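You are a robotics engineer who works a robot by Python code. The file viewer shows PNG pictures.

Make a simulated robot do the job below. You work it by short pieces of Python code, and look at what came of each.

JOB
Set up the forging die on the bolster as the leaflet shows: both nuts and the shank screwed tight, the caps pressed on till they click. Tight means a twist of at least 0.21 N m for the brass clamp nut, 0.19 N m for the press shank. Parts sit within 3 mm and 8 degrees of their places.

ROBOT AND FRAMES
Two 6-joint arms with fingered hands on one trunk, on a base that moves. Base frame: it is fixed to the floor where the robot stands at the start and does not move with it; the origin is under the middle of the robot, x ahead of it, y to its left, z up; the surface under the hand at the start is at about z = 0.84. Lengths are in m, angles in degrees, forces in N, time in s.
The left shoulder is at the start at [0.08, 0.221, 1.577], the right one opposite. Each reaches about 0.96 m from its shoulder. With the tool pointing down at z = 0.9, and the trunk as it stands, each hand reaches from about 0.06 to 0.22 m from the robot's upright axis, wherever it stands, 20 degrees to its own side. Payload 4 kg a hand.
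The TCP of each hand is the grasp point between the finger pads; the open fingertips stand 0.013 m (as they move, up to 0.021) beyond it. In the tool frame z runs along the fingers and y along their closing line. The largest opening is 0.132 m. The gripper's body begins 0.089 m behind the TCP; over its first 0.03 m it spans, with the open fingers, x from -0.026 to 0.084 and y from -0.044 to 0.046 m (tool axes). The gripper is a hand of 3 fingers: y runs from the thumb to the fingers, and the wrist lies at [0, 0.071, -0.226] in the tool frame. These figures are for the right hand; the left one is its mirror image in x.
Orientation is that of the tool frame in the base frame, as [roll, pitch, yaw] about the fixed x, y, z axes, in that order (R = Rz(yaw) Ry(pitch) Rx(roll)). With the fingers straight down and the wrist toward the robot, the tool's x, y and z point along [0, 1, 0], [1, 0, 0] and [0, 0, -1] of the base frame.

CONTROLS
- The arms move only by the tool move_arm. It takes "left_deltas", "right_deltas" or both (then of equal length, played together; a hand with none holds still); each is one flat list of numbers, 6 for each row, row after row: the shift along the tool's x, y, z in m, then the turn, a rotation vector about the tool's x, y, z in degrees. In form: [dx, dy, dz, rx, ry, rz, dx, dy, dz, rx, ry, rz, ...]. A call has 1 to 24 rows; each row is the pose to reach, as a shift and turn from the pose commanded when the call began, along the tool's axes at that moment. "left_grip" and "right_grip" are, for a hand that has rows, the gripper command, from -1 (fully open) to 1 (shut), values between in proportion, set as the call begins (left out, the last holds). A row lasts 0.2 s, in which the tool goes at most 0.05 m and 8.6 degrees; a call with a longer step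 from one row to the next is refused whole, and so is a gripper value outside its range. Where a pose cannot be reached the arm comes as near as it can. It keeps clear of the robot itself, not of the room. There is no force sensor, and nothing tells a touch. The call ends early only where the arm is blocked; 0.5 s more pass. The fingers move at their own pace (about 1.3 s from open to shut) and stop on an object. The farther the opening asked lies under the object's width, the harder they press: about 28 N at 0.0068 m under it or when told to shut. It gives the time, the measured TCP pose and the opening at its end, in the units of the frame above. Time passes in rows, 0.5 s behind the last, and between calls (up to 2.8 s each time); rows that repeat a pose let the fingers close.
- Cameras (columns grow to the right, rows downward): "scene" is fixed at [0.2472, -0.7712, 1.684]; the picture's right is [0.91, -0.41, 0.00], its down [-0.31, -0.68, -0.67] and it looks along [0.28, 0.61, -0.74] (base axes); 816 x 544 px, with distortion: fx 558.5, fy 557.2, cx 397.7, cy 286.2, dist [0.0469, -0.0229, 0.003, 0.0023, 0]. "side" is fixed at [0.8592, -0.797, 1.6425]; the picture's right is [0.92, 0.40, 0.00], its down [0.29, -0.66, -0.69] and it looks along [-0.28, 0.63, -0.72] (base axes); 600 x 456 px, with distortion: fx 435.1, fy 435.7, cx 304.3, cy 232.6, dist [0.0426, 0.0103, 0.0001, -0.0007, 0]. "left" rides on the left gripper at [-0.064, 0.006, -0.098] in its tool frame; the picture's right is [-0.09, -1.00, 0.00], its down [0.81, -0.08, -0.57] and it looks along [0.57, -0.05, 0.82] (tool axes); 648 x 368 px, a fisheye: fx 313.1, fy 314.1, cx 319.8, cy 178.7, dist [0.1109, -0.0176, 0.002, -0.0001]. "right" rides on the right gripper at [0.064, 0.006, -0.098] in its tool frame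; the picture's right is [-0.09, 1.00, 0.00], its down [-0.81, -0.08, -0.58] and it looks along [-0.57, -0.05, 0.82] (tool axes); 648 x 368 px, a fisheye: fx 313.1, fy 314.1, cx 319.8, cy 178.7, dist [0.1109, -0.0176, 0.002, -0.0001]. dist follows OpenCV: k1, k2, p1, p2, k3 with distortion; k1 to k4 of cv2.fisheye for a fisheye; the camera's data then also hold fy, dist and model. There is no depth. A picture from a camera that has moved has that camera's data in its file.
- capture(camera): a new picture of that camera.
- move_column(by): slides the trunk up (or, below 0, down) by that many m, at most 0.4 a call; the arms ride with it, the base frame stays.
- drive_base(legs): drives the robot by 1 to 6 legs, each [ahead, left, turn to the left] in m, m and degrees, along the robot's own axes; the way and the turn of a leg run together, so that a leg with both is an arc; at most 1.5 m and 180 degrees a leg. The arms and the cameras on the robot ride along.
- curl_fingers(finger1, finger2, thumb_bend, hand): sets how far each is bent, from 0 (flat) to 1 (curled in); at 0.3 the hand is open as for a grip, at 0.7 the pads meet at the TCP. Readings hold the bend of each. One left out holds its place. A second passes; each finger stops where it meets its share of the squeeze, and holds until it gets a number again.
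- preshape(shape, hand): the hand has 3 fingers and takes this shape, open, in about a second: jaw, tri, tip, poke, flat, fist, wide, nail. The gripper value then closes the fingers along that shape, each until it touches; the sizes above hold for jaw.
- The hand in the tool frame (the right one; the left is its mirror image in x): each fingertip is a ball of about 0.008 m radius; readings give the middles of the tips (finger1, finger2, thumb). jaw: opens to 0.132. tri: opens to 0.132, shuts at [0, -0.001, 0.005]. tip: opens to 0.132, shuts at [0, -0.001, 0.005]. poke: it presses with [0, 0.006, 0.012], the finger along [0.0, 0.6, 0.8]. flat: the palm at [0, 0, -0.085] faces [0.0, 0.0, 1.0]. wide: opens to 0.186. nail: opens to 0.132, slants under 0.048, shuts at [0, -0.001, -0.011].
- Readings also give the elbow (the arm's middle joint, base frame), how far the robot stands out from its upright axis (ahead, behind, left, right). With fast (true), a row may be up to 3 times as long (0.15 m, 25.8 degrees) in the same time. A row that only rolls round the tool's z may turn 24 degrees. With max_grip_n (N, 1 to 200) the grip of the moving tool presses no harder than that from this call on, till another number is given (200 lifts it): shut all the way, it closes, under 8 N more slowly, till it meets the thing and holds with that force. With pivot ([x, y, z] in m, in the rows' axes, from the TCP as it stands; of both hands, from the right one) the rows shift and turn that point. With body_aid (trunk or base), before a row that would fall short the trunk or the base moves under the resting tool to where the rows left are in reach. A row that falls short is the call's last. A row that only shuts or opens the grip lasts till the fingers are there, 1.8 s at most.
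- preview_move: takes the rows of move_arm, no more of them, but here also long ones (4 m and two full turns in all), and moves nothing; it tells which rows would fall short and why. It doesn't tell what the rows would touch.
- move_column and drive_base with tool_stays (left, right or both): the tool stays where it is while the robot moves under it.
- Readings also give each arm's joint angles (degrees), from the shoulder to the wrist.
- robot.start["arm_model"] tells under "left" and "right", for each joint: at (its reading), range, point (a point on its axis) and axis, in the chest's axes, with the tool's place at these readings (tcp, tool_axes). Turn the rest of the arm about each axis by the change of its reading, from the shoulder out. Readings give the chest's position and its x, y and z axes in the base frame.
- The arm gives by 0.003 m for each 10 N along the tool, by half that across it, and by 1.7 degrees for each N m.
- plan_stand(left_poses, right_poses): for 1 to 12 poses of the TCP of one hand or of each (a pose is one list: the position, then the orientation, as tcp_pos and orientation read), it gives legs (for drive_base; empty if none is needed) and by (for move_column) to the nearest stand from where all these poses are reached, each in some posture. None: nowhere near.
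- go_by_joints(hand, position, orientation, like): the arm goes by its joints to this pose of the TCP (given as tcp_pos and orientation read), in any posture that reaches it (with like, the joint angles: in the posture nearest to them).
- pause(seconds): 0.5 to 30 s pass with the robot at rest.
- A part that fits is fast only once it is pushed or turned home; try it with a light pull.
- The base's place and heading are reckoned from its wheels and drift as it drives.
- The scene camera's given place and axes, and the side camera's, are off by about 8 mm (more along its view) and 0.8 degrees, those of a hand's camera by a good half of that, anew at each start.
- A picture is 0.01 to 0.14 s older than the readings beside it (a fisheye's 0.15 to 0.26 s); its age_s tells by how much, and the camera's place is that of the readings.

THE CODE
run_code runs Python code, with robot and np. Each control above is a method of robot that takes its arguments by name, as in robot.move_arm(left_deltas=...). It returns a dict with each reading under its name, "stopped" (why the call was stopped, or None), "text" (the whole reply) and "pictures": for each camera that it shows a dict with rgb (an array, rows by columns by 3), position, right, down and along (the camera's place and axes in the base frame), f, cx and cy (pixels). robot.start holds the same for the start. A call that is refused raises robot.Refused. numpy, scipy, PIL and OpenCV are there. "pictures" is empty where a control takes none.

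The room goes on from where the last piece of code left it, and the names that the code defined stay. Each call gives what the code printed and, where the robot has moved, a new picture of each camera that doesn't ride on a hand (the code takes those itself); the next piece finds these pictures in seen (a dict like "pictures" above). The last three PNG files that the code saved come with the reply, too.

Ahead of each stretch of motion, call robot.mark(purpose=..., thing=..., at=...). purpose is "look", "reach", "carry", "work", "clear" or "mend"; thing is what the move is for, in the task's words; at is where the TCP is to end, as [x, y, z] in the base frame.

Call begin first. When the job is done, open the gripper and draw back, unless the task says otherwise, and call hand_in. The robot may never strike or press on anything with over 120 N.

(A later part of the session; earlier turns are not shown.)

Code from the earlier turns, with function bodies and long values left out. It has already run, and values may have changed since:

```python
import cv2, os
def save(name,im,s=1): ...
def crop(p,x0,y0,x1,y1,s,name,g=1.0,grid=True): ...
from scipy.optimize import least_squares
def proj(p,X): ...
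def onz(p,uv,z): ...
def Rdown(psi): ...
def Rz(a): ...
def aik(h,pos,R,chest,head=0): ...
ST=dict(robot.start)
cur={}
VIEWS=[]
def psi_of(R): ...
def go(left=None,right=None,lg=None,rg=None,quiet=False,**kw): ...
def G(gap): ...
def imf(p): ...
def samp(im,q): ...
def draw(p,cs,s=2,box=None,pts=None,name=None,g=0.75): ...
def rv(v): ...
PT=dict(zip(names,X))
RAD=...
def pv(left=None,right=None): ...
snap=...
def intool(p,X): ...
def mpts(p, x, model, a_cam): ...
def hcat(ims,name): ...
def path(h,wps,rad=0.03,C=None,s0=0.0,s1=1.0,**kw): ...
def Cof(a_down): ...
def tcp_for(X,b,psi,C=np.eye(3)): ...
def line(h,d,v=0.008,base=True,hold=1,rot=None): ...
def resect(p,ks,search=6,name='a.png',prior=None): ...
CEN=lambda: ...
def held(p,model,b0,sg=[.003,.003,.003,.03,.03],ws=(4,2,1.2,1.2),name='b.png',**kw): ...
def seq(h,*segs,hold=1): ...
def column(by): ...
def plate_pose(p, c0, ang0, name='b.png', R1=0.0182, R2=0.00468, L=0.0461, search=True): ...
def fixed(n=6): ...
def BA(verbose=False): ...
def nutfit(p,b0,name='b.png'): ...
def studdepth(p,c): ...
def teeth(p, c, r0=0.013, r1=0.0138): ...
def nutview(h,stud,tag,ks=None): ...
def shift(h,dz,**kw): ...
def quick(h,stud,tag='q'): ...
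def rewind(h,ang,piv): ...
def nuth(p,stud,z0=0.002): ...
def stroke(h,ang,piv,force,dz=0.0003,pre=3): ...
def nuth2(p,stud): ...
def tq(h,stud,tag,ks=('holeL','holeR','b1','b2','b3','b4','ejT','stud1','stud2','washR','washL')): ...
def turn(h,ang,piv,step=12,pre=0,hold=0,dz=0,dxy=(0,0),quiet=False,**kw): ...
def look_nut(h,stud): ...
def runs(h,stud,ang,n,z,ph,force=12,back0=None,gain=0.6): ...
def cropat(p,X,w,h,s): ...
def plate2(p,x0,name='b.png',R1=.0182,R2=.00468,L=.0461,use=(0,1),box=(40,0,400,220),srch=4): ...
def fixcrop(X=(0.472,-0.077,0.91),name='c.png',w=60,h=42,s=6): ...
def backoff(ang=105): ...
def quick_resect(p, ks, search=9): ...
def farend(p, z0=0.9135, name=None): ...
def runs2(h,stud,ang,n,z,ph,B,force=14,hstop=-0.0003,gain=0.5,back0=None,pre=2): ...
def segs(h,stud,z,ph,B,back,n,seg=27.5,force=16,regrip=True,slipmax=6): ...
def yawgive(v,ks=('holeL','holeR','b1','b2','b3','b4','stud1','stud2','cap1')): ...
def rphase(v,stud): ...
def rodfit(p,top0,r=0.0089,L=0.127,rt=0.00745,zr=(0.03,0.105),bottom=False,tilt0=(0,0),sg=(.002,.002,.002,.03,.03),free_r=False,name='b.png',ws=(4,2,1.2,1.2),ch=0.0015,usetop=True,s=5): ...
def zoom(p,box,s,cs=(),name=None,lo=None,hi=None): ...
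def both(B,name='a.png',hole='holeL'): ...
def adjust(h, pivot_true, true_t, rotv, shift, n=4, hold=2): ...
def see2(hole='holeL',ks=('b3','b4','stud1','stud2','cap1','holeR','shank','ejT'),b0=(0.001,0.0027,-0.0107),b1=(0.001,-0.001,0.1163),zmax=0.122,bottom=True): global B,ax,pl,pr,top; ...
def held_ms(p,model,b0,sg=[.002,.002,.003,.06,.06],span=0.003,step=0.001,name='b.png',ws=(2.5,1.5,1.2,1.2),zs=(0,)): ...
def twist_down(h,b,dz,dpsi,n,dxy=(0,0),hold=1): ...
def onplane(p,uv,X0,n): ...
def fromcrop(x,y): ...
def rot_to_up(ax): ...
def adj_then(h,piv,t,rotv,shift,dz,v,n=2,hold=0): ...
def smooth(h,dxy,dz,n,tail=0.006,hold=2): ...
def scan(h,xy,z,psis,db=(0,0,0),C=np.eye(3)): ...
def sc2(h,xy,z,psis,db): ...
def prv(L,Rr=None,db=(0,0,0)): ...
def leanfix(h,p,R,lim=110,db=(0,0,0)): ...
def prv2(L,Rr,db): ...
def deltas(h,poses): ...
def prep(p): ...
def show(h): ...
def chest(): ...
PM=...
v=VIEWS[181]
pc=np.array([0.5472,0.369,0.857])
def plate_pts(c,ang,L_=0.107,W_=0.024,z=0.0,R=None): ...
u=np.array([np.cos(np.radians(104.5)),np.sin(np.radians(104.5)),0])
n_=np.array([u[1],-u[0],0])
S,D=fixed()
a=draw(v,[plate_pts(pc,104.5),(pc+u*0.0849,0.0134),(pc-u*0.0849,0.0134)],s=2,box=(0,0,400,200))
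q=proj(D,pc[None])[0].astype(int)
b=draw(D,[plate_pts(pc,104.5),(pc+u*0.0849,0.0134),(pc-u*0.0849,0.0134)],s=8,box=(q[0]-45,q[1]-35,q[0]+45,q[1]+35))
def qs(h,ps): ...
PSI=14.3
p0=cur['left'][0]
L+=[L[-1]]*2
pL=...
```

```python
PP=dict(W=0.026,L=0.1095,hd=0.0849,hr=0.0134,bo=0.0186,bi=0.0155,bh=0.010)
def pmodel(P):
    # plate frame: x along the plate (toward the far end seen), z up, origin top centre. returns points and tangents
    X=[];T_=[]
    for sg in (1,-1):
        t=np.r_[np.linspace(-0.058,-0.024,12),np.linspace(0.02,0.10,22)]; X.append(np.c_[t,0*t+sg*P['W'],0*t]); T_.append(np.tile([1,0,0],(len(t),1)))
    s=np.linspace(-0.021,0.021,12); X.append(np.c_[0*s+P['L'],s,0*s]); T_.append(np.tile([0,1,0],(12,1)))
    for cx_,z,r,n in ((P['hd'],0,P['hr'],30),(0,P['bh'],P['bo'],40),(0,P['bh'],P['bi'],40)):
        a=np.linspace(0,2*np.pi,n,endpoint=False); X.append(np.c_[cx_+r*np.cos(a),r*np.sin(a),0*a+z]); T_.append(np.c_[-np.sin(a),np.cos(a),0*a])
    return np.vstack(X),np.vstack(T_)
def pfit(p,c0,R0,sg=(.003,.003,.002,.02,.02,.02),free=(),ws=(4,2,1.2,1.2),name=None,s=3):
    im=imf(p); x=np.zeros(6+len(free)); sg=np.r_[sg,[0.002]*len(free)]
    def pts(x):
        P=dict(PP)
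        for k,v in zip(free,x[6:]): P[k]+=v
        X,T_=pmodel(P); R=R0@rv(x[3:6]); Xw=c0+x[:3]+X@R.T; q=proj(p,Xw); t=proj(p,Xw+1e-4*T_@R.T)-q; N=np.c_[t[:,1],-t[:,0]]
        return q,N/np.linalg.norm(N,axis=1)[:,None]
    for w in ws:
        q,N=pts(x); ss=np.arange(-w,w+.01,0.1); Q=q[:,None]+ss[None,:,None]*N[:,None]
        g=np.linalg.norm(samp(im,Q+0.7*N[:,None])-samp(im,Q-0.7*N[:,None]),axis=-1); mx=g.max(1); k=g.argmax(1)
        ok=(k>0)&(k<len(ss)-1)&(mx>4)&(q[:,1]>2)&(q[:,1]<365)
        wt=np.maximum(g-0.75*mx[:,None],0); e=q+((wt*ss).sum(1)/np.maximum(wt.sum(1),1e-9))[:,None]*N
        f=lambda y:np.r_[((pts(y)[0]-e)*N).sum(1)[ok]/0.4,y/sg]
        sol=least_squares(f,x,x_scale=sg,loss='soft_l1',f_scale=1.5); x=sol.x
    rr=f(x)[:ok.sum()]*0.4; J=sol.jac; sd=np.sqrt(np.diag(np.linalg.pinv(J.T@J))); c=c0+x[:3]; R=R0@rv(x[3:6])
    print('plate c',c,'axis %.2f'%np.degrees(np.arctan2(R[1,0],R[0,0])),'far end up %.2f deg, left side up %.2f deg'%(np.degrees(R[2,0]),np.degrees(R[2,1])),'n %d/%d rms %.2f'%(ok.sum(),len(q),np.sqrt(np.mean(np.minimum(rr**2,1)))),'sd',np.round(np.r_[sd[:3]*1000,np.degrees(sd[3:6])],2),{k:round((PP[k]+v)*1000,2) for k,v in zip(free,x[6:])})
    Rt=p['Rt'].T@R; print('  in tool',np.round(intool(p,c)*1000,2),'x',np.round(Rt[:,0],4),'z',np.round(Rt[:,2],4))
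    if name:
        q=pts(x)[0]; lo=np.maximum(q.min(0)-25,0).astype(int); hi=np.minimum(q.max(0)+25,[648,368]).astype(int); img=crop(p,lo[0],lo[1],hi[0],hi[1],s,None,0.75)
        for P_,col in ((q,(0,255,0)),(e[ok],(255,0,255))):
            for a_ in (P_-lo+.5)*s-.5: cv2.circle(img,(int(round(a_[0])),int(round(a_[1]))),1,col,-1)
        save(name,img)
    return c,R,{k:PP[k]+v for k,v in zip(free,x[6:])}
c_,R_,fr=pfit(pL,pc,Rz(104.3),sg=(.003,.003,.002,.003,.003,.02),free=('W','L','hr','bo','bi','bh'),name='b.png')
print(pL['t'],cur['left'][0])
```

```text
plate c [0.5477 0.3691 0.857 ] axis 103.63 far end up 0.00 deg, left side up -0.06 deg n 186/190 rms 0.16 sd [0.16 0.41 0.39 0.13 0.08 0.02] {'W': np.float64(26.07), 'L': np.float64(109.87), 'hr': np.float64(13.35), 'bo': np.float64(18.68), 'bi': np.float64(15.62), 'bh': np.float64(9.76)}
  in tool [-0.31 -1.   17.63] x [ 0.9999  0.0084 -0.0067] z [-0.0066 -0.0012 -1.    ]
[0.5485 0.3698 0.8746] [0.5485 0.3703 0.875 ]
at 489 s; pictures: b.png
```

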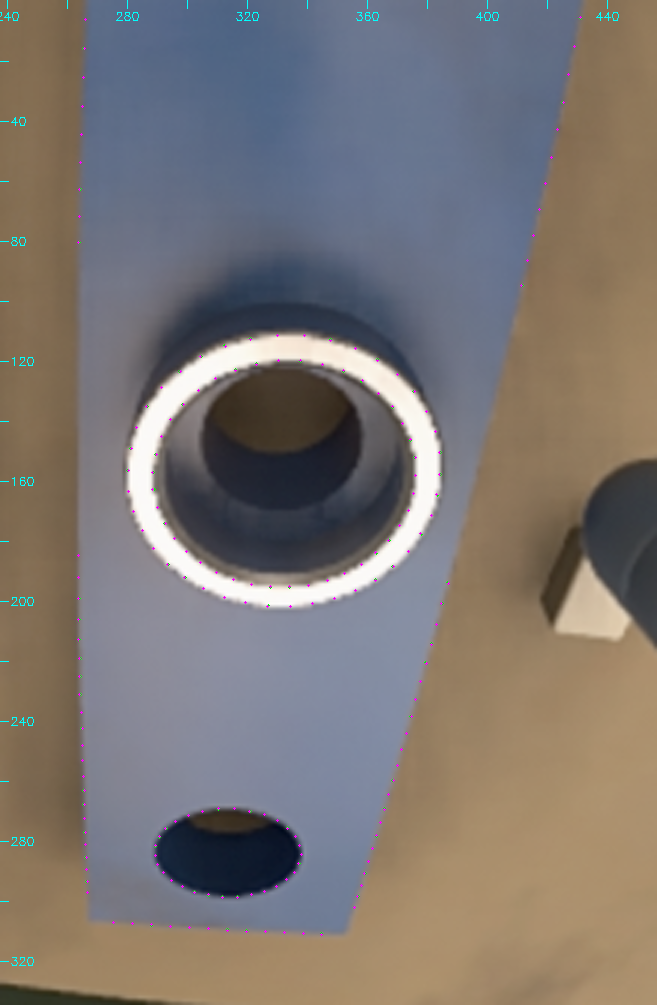

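```python
PP.update(W=0.02605,L=0.1099,hr=0.01335,bo=0.01868,bi=0.0156,bh=0.0098)
d=cur['left'][1]@np.array([-0.0003,-0.0005,0])
L=line('left',[d[0],d[1],-0.0186],v=0.006,hold=0,rot=[0,0,-0.5])
if pv(L):
    go(L,quiet=True)
    go([cur['left']]*4,lg=1,max_grip_n=18)
    pL=snap('left','plate gripped',6)
    c_,R_,fr=pfit(pL,c_,R_,name='b.png')
    draw(pL,[],s=2,name='a.png')
```

```text
left rows 4 min margin 4.6 at 0 step 0.006 0.2 jump 2
   column 0.343 elbow z 1.247
every row is in reach
left tcp [0.5486 0.3687 0.8551] ori [-179.9, 0.3, 103.7] psi 13.7 gap 0.0472 d_cmd [ 0.5 -1.2 -1.3] q [20.3, 22.7, 0.0, 45.4, -4.2, -107.8, -6.6] tips [[-0.0121, 0.0313, 0.0048], [0.0118, 0.0308, 0.005], [0.0001, -0.0321, 0.0034]] bend [0.56, 0.56, 0.55]
plate c [0.5469 0.3696 0.857 ] axis 103.77 far end up 0.01 deg, left side up 0.04 deg n 186/190 rms 0.17 sd [0.02 0.04 0.05 0.09 0.03 0.02] {}
  in tool [-0.19 -0.85 -1.81] x [ 1.     -0.0014 -0.0053] z [-0.0053 -0.0005 -1.    ]
at 493 s; pictures: scene, side, b.png, a.png
```

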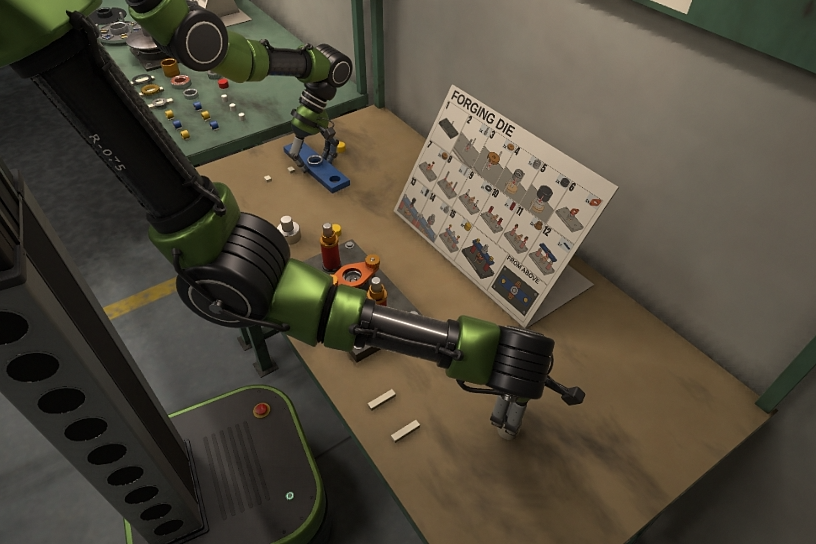

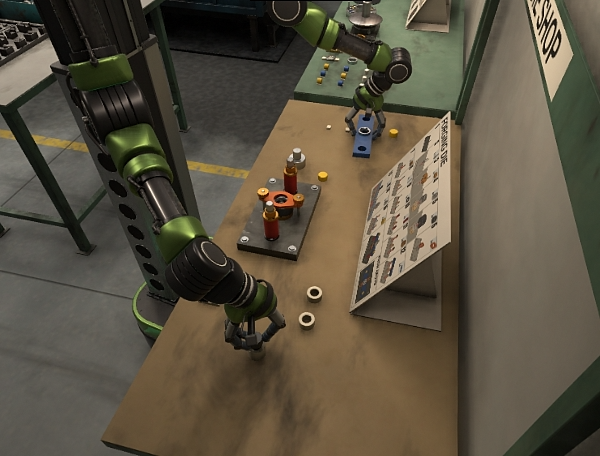

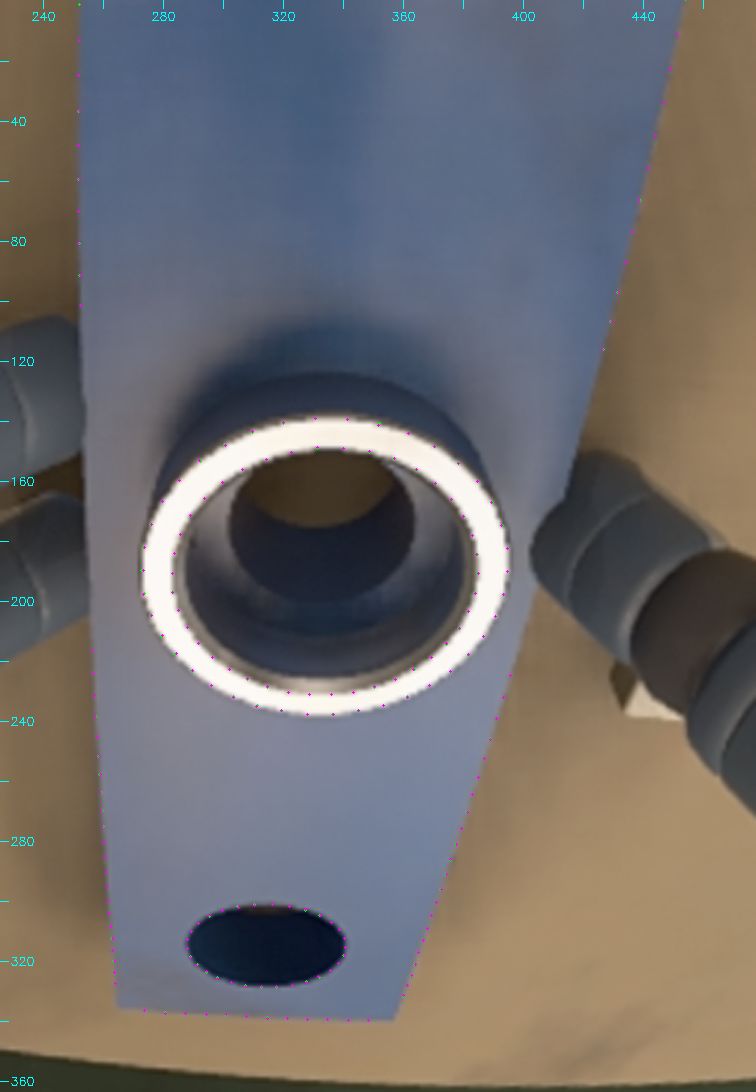

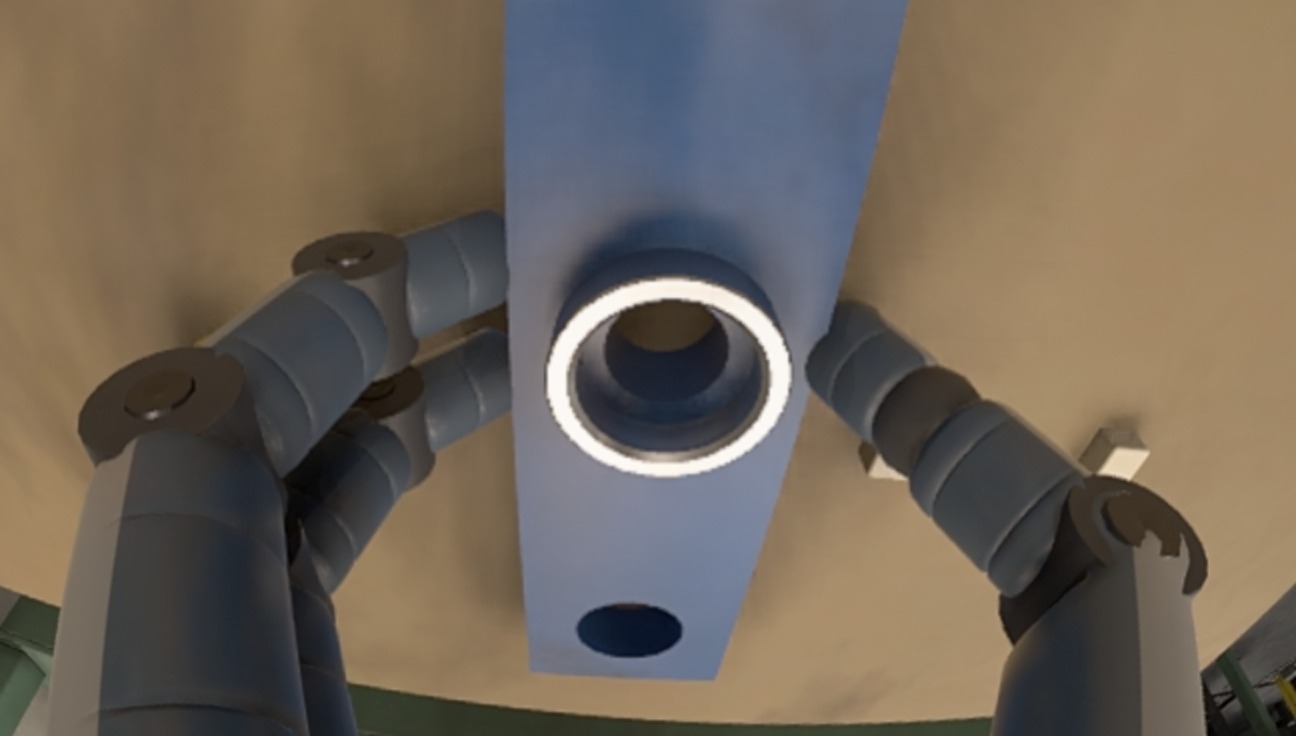

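```python
p0=cur['left'][0]; ps0=psi_of(cur['left'][1])
L=path('left',[(p0[0]+0.001,p0[1],0.866,ps0),(0.560,0.374,0.882,8)],rad=0.008,vs=0.009,vr=3); 
Rr=line('right',[0,0,0.045],v=0.012,hold=0)
qs('left',L)
if pv(L,Rr):
    robot.mark(purpose='carry',thing='the blue plate',at=[0.4718,-0.0768,0.951])
    go(L,Rr)
    pL=snap('left','plate lifted',6); Rt0=VIEWS[-2]['Rt'].T@R_; bt0=intool(VIEWS[-2],c_)
    c_,R_,fr=pfit(pL,pL['t']+pL['Rt']@bt0,pL['Rt']@Rt0,sg=(.003,.003,.003,.05,.05,.02),name='b.png')
    pR=snap('right','punch lifted'); cR,axR,xR=held_ms(pR,PM,[0.0008,0.0018,-0.003],zs=(0,),name='c.png')
```

```text
[0.549 0.37  0.863] psi 14 lean 0.0 [  20.   24.    0.   45.   -4. -109.   -6.]
   [0.553 0.371 0.871] psi 12 lean 0.0 [  19.   24.    0.   47.   -5. -110.   -8.]
   [0.558 0.373 0.878] psi 9 lean 0.0 [  19.   24.    0.   47.   -7. -111.  -10.]
   [0.56  0.374 0.882] psi 8 lean 0.0 [  19.   24.    0.   48.   -8. -111.  -11.]
left rows 4 min margin 3.8 at 3 step 0.009 2.6 jump 2
   column 0.348 elbow z 1.249
right rows 5 min margin 40.4 at 4 step 0.012 0.0 jump 3
   column 0.290 elbow z 1.220
every row is in reach
left tcp [0.5598 0.3739 0.8825] ori [-180.0, 0.0, 97.9] psi 7.9 gap 0.0472 d_cmd [-0.2 -0.1  0.5] q [19.4, 22.0, 0.0, 51.6, -7.9, -112.7, -11.9] tips [[-0.0121, 0.0313, 0.0048], [0.0118, 0.0308, 0.005], [0.0001, -0.0321, 0.0034]] bend [0.56, 0.56, 0.55]
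right tcp [ 0.594  -0.4402  0.9378] ori [-180.0, -0.1, -54.8] psi 215.2 gap 0.0209 d_cmd [0.6 0.4 0.6] q [34.8, 11.6, 0.0, 76.1, 38.8, -75.4, 104.0] tips [[0.012, 0.0189, 0.0045], [-0.0117, 0.0167, 0.0051], [0.0002, -0.0187, 0.0039]] bend [0.64, 0.65, 0.64]
plate c [0.5586 0.3742 0.8827] axis 98.00 far end up -0.08 deg, left side up 0.16 deg n 184/190 rms 0.20 sd [0.02 0.04 0.05 0.09 0.03 0.02] {}
  in tool [-0.1  -0.72 -0.87] x [ 1.     -0.001   0.0012] z [ 0.0012  0.0026 -1.    ]
fit c [ 0.5928 -0.4413  0.9417] tilt deg [-0.2   0.27] free mm [] n 47/56 rms 0.23 sd [0.06 0.1  0.2  0.34 0.36]
in tool [ 1.12  1.21 -3.56] axis [-0.0056 -0.0007 -1.    ]
at 495 s; pictures: scene, side, b.png, c.png
```

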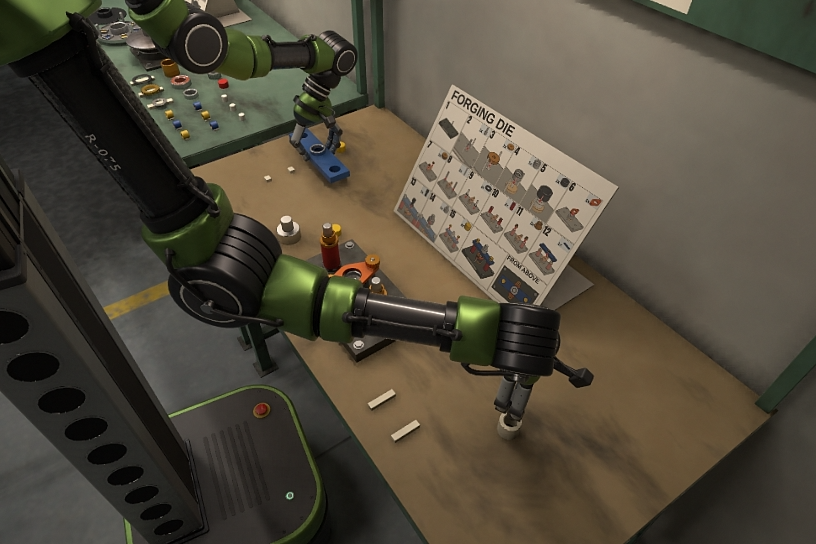

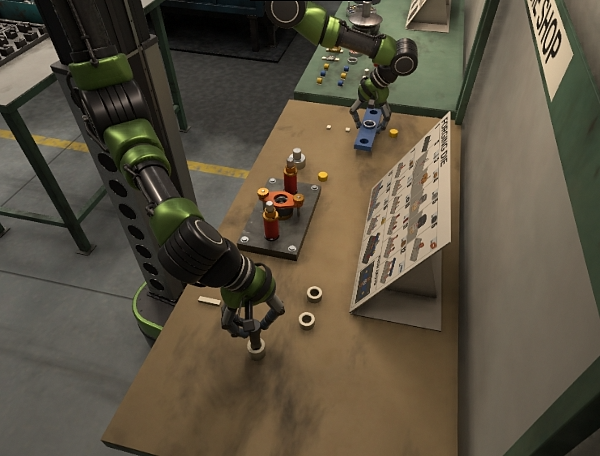

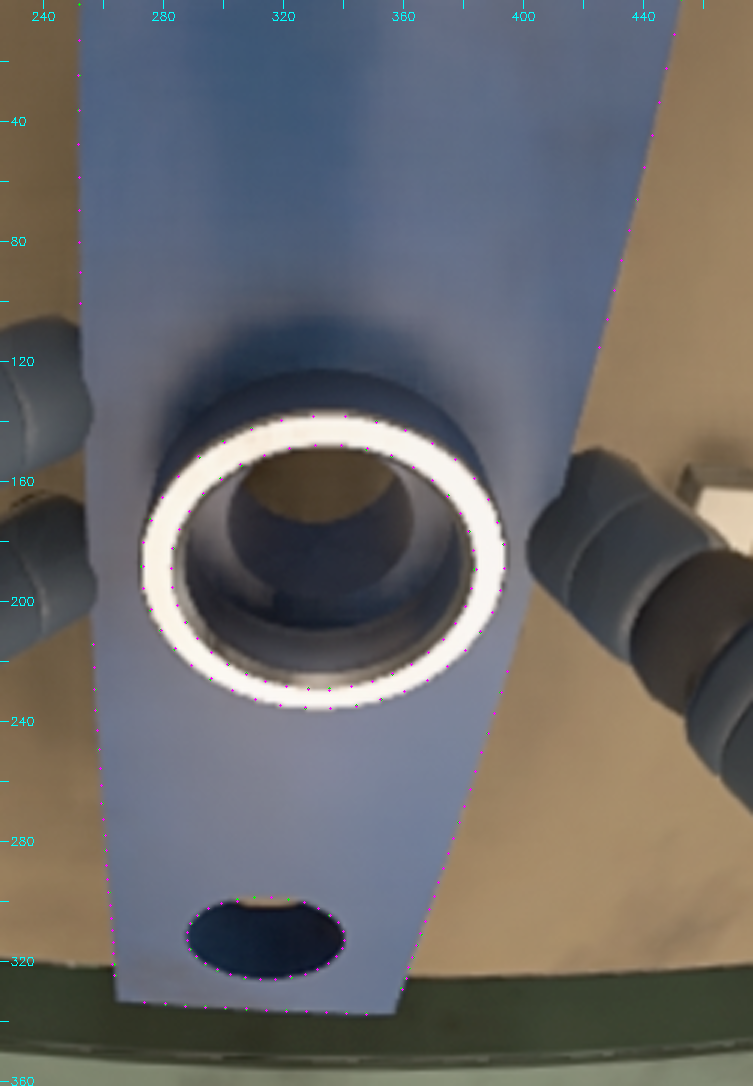

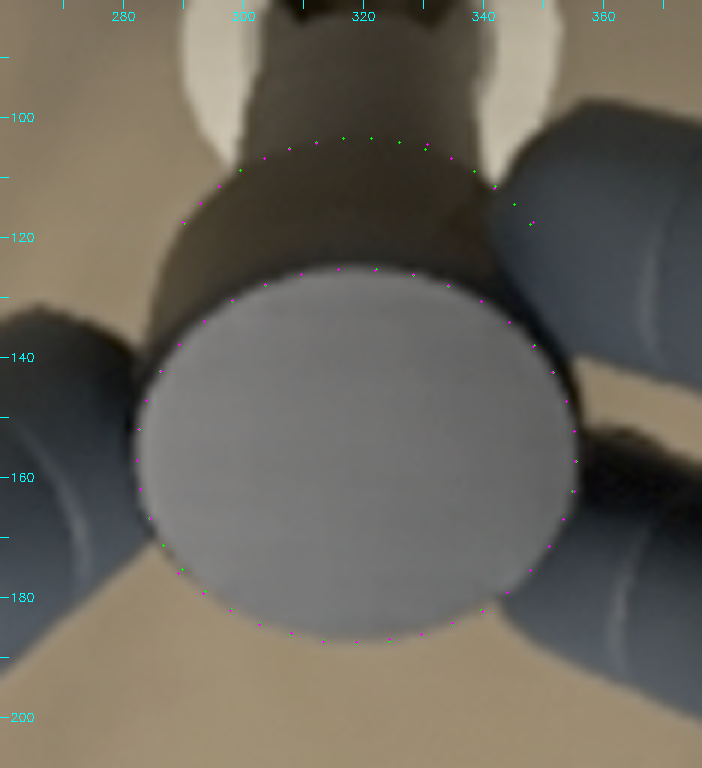

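```python
Rt0=pL['Rt'].T@R_; bt0=intool(pL,c_)
p2=snap('left','plate again',6); c2,R2,fr=pfit(p2,p2['t']+p2['Rt']@bt0,p2['Rt']@Rt0,sg=(.003,.003,.003,.05,.05,.02)); print(ST['clock'])
cx,cy=CEN()[:2]; print(CEN(), np.degrees(np.arctan2(*(PT['holeL']-PT['holeR'])[1::-1])))
p0=cur['left'][0]
TLp=(cx+0.0015,cy+0.001,1.001,-170.65)
L=path('left',[(0.568,0.368,0.897,-25),(0.558,0.31,0.945,-80),(0.528,0.19,1.012,-128),(0.485,0.02,1.014,-163),TLp],rad=[0.04,0.08,0.08,0.05],vs=0.05,vr=11.2,a=0.2); L+=[L[-1]]*2
print(len(L)); qs('left',L)
p0=cur['right'][0]
Rr=path('right',[(p0[0],p0[1],0.965,215),(0.577,-0.2245,0.995,235)],rad=0.02,n=16)
pv(L,Rr)
```

```text
plate c [0.5586 0.3742 0.8827] axis 98.00 far end up -0.08 deg, left side up 0.17 deg n 184/190 rms 0.20 sd [0.02 0.04 0.05 0.09 0.03 0.02] {}
  in tool [-0.1  -0.72 -0.86] x [ 1.     -0.001   0.0012] z [ 0.0012  0.0028 -1.    ]
494.7
[ 0.4716 -0.0768  0.8664] 99.41108845487405
24
   [0.561 0.373 0.884] psi 4 lean 0.0 [  18.   24.    0.   49.  -10. -111.  -15.]
   [0.563 0.372 0.887] psi 357 lean 0.0 [  17.   23.    0.   50.  -14. -111.  -21.]
   [0.565 0.37  0.891] psi 347 lean 0.0 [  16.   22.    0.   53.  -19. -110.  -29.]
   [0.567 0.366 0.897] psi 336 lean 0.0 [  14.   20.    0.   57.  -24. -109.  -39.]
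   [0.566 0.358 0.905] psi 326 lean 0.0 [  12.   17.    0.   62.  -29. -107.  -48.]
   [0.564 0.347 0.915] psi 315 lean 0.0 [   9.   14.    0.   68.  -33. -106.  -57.]
   [0.562 0.335 0.924] psi 304 lean 0.0 [   7.   11.    0.   74.  -36. -103.  -66.]
   [0.56  0.323 0.934] psi 293 lean 0.0 [   5.    9.    0.   79.  -38. -100.  -74.]
   [0.557 0.307 0.945] psi 283 lean 0.0 [  2.   6.   0.  85. -40. -97. -82.]
   [0.552 0.287 0.957] psi 272 lean 0.0 [ -1.   3.   0.  90. -40. -94. -90.]
   [0.546 0.263 0.971] psi 261 lean 0.0 [ -4.  -0.   0.  96. -40. -91. -97.]
   [0.539 0.236 0.986] psi 250 lean 0.0 [  -8.   -3.    0.  101.  -39.  -89. -104.]
   [0.532 0.206 1.   ] psi 240 lean 0.0 [ -13.   -5.    0.  106.  -38.  -87. -110.]
   [0.523 0.169 1.009] psi 229 lean 0.0 [ -18.   -7.    0.  109.  -36.  -85. -115.]
   [0.511 0.124 1.013] psi 218 lean 0.0 [ -25.   -7.    0.  110.  -35.  -84. -119.]
   [0.499 0.077 1.013] psi 209 lean 0.0 [ -32.   -7.    0.  110.  -35.  -82. -121.]
   [0.489 0.032 1.013] psi 200 lean 0.0 [ -39.   -6.    0.  109.  -34.  -81. -122.]
   [ 0.482 -0.006  1.01 ] psi 195 lean 0.0 [ -44.   -4.    0.  106.  -34.  -81. -122.]
   [ 0.478 -0.036  1.006] psi 193 lean 0.0 [ -47.   -1.    0.  103.  -34.  -81. -121.]
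   [ 0.475 -0.058  1.003] psi 191 lean 0.0 [ -50.    0.    0.  101.  -34.  -80. -120.]
   [ 0.474 -0.071  1.002] psi 190 lean 0.0 [ -51.    2.    0.   99.  -35.  -80. -120.]
   [ 0.473 -0.076  1.001] psi 189 lean 0.0 [ -51.    2.    0.   98.  -35.  -80. -119.]
   [ 0.473 -0.076  1.001] psi 189 lean 0.0 [ -51.    2.    0.   98.  -35.  -80. -119.]
   [ 0.473 -0.076  1.001] psi 189 lean 0.0 [ -51.    2.    0.   98.  -35.  -80. -119.]
left rows 24 min margin 3.7 at 0 step 0.048 10.8 jump 9
   column 0.166 elbow z 1.200
right rows 16 min margin 33.5 at 10 step 0.018 1.7 jump 3
   column 0.206 elbow z 1.202
every row is in reach
at 495 s; pictures: scene, side
```

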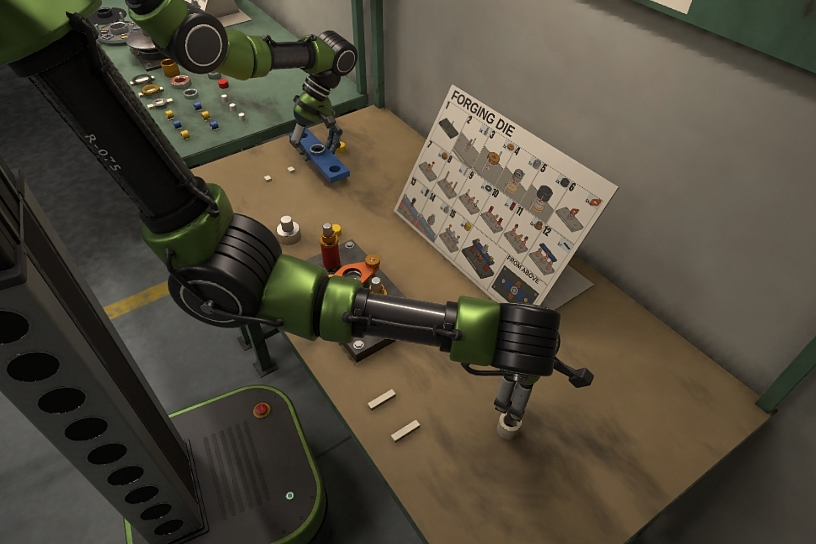

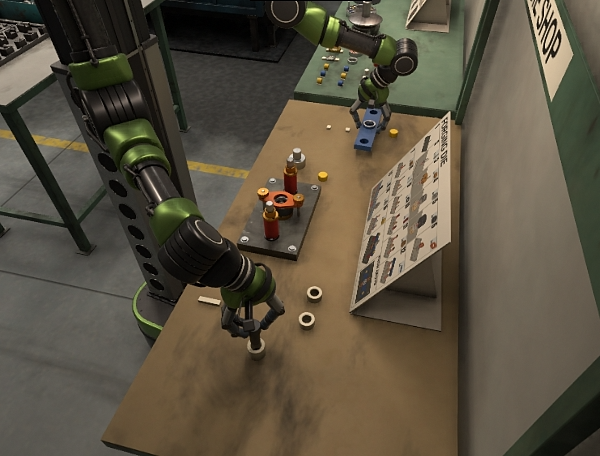

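```python
L=path('left',[(0.568,0.368,0.897,-25),(0.558,0.31,0.945,-85)],rad=0.04,vs=0.045,vr=8.3,a=0.15)
p0=cur['right'][0]
Rr=path('right',[(p0[0],p0[1],0.965,215),(0.577,-0.2245,0.995,235)],rad=0.02,n=len(L))
if pv(L,Rr):
    go(L,Rr)
    p2=snap('left','plate mid',6); c2,R2,fr=pfit(p2,p2['t']+p2['Rt']@bt0,p2['Rt']@Rt0,sg=(.003,.003,.003,.05,.05,.02),name='b.png'); print(ST['clock'])
```

```text
left rows 13 min margin 3.7 at 0 step 0.010 8.2 jump 7
   column 0.225 elbow z 1.206
right rows 13 min margin 33.5 at 8 step 0.022 2.1 jump 4
   column 0.206 elbow z 1.202
every row is in reach
left tcp [0.5572 0.3095 0.945 ] ori [180.0, 0.2, 5.0] psi 275.0 gap 0.0471 d_cmd [-0.8 -0.5  0. ] q [2.9, 3.1, 0.0, 87.9, -39.9, -92.4, -89.1] tips [[-0.0121, 0.0313, 0.0048], [0.0118, 0.0308, 0.005], [0.0001, -0.0321, 0.0034]] bend [0.56, 0.56, 0.55]
right tcp [ 0.5767 -0.2249  0.9947] ori [-179.6, -0.1, -34.9] psi 235.1 gap 0.0208 d_cmd [-0.3 -0.4 -0.3] q [9.3, -0.8, 0.0, 100.7, 36.1, -81.5, 116.0] tips [[0.012, 0.0189, 0.0045], [-0.0117, 0.0167, 0.0051], [0.0002, -0.0187, 0.0039]] bend [0.64, 0.65, 0.64]
plate c [0.5581 0.3103 0.9456] axis 5.08 far end up -0.71 deg, left side up 0.18 deg n 178/190 rms 0.32 sd [0.05 0.02 0.06 0.11 0.03 0.02] {}
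  in tool [-0.02 -0.66 -0.58] x [ 1.     -0.001   0.0075] z [ 0.0075  0.0042 -1.    ]
498.1
at 498 s; pictures: scene, side, b.png
```

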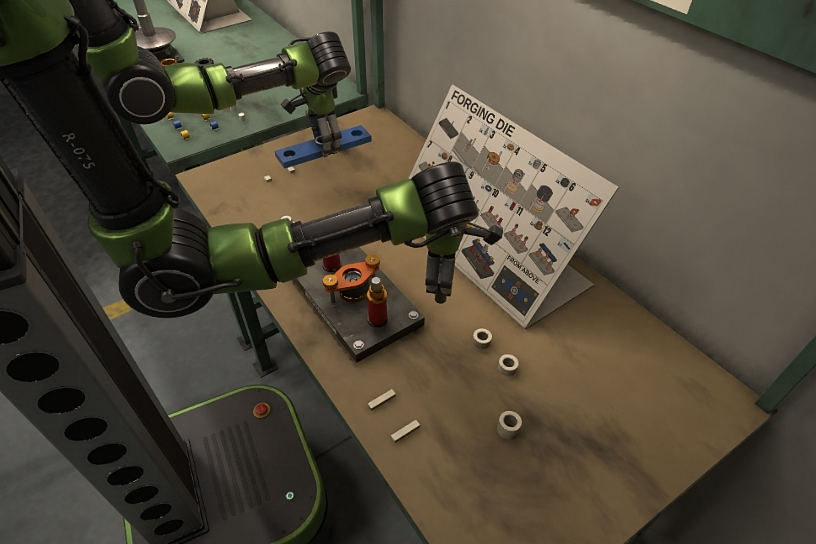

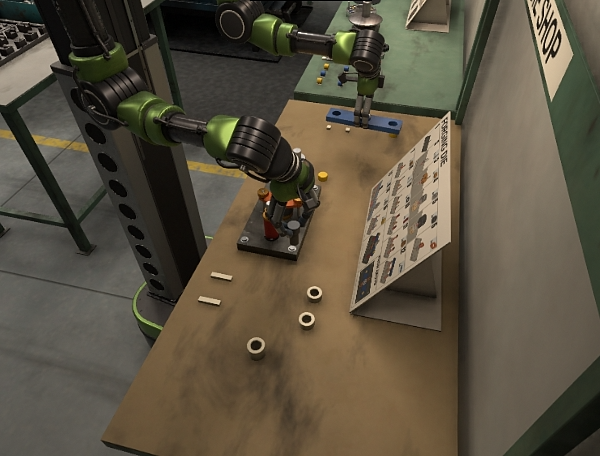

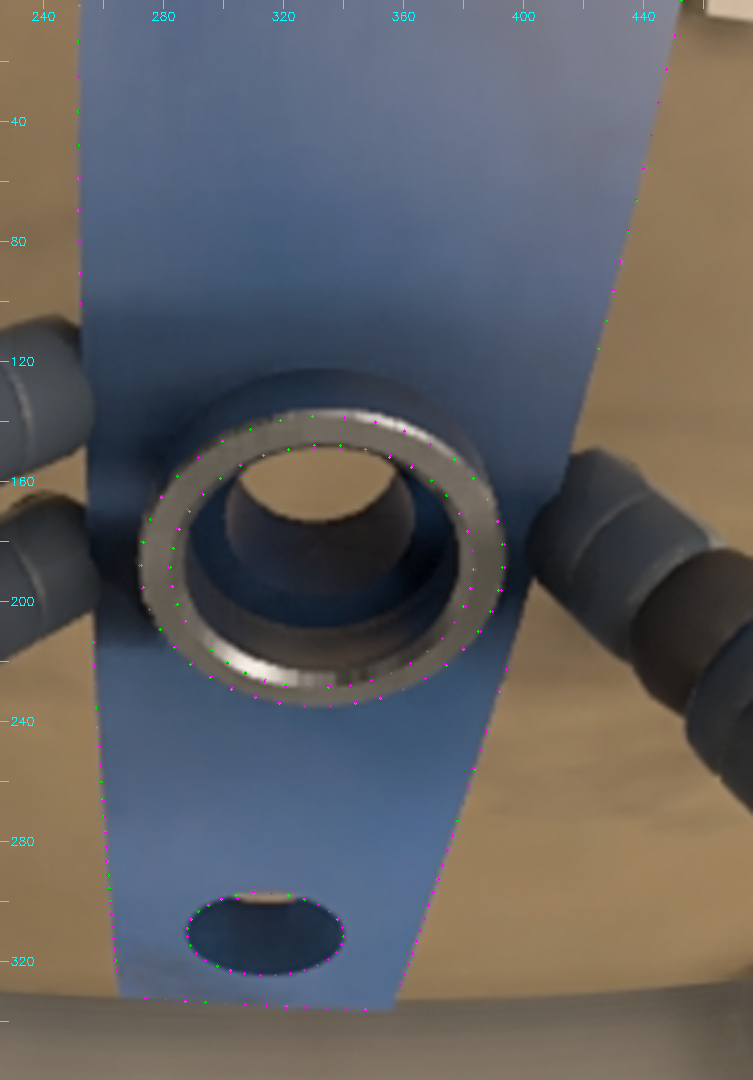

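```python
Rt0=p2['Rt'].T@R2; bt0=intool(p2,c2)
Cp=rv([0,-0.008,0])   # level the plate
print((Rdown(-170.6)@Cp@Rt0)[:,0],(Rdown(-170.6)@Cp.T@Rt0)[:,0])
if abs((Rdown(-170.6)@Cp@Rt0)[2,0])>abs((Rdown(-170.6)@Cp.T@Rt0)[2,0]): Cp=Cp.T
TLp=tcp_for([cx+0.001,cy+0.0005,1.0005],bt0,-170.6,Cp)
L=path('left',[(0.528,0.19,1.014,-128),(0.485,0.02,1.016,-163),TLp],rad=[0.08,0.05],C=Cp,vs=0.042,vr=8.2,a=0.25); L+=[L[-1]]*2
if pv(L):
    go(L)
    pL=snap('left','plate over pillars',6); quick_resect(pL,['b1','b2','b3','b4','stud1','stud2','topR'])
    c2,R2,fr=pfit(pL,pL['t']+pL['Rt']@bt0,pL['Rt']@Rt0,sg=(.003,.003,.003,.05,.05,.02)); print(ST['clock'])
    pR=snap('right','plate over pillars',6); quick_resect(pR,['b1','b2','b3','b4','stud1','stud2'])
    def pl_draw(c,R): return [plate_pts(c,0,PP['L'],PP['W'],R=R),(c+R[:,0]*PP['hd'],PP['hr'],R),(c-R[:,0]*PP['hd'],PP['hr'],R)]
    mk=[(PT[k],RAD[k]) for k in ['topL','topR','b1','b2','b3','b4','stud1','stud2']]
    save('a.png',np.vstack([draw(pL,mk+pl_draw(c2,R2),s=2),draw(pR,mk+pl_draw(c2,R2),s=2)]))
    fixcrop((0.472,-0.077,0.96),w=90,h=70,s=4)
```

```text
[ 0.1643 -0.9863 -0.0155] [ 0.1644 -0.9864  0.0005]
left rows 18 min margin 23.5 at 0 step 0.040 7.7 jump 6
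   column 0.166 elbow z 1.199
every row is in reach
left tcp [ 0.4696 -0.0782  1.0007] ori [-179.8, -0.5, -80.6] psi 189.4 gap 0.0462 d_cmd [-2.3 -1.8  0.8] q [-52.4, 0.8, 0.0, 99.9, -35.1, -80.3, -118.3] tips [[-0.0121, 0.0313, 0.0048], [0.0118, 0.0308, 0.005], [0.0001, -0.0321, 0.0034]] bend [0.56, 0.56, 0.56]
view 203 ['stud1'] res px 0.01 d [ 0.48 -1.01  0.3  -0.   -0.    0.01] true-cmd [-1.68 -3.22  1.81]
plate c [ 0.471  -0.0796  1.0006] axis -80.50 far end up -1.01 deg, left side up -0.00 deg n 181/190 rms 0.25 sd [0.02 0.05 0.06 0.1  0.03 0.02] {}
  in tool [ 0.09 -0.77  1.15] x [ 0.9996 -0.001   0.0265] z [ 0.0265 -0.0033 -0.9996]
502.5
no marks
at 503 s; pictures: scene, side, a.png, c.png
```

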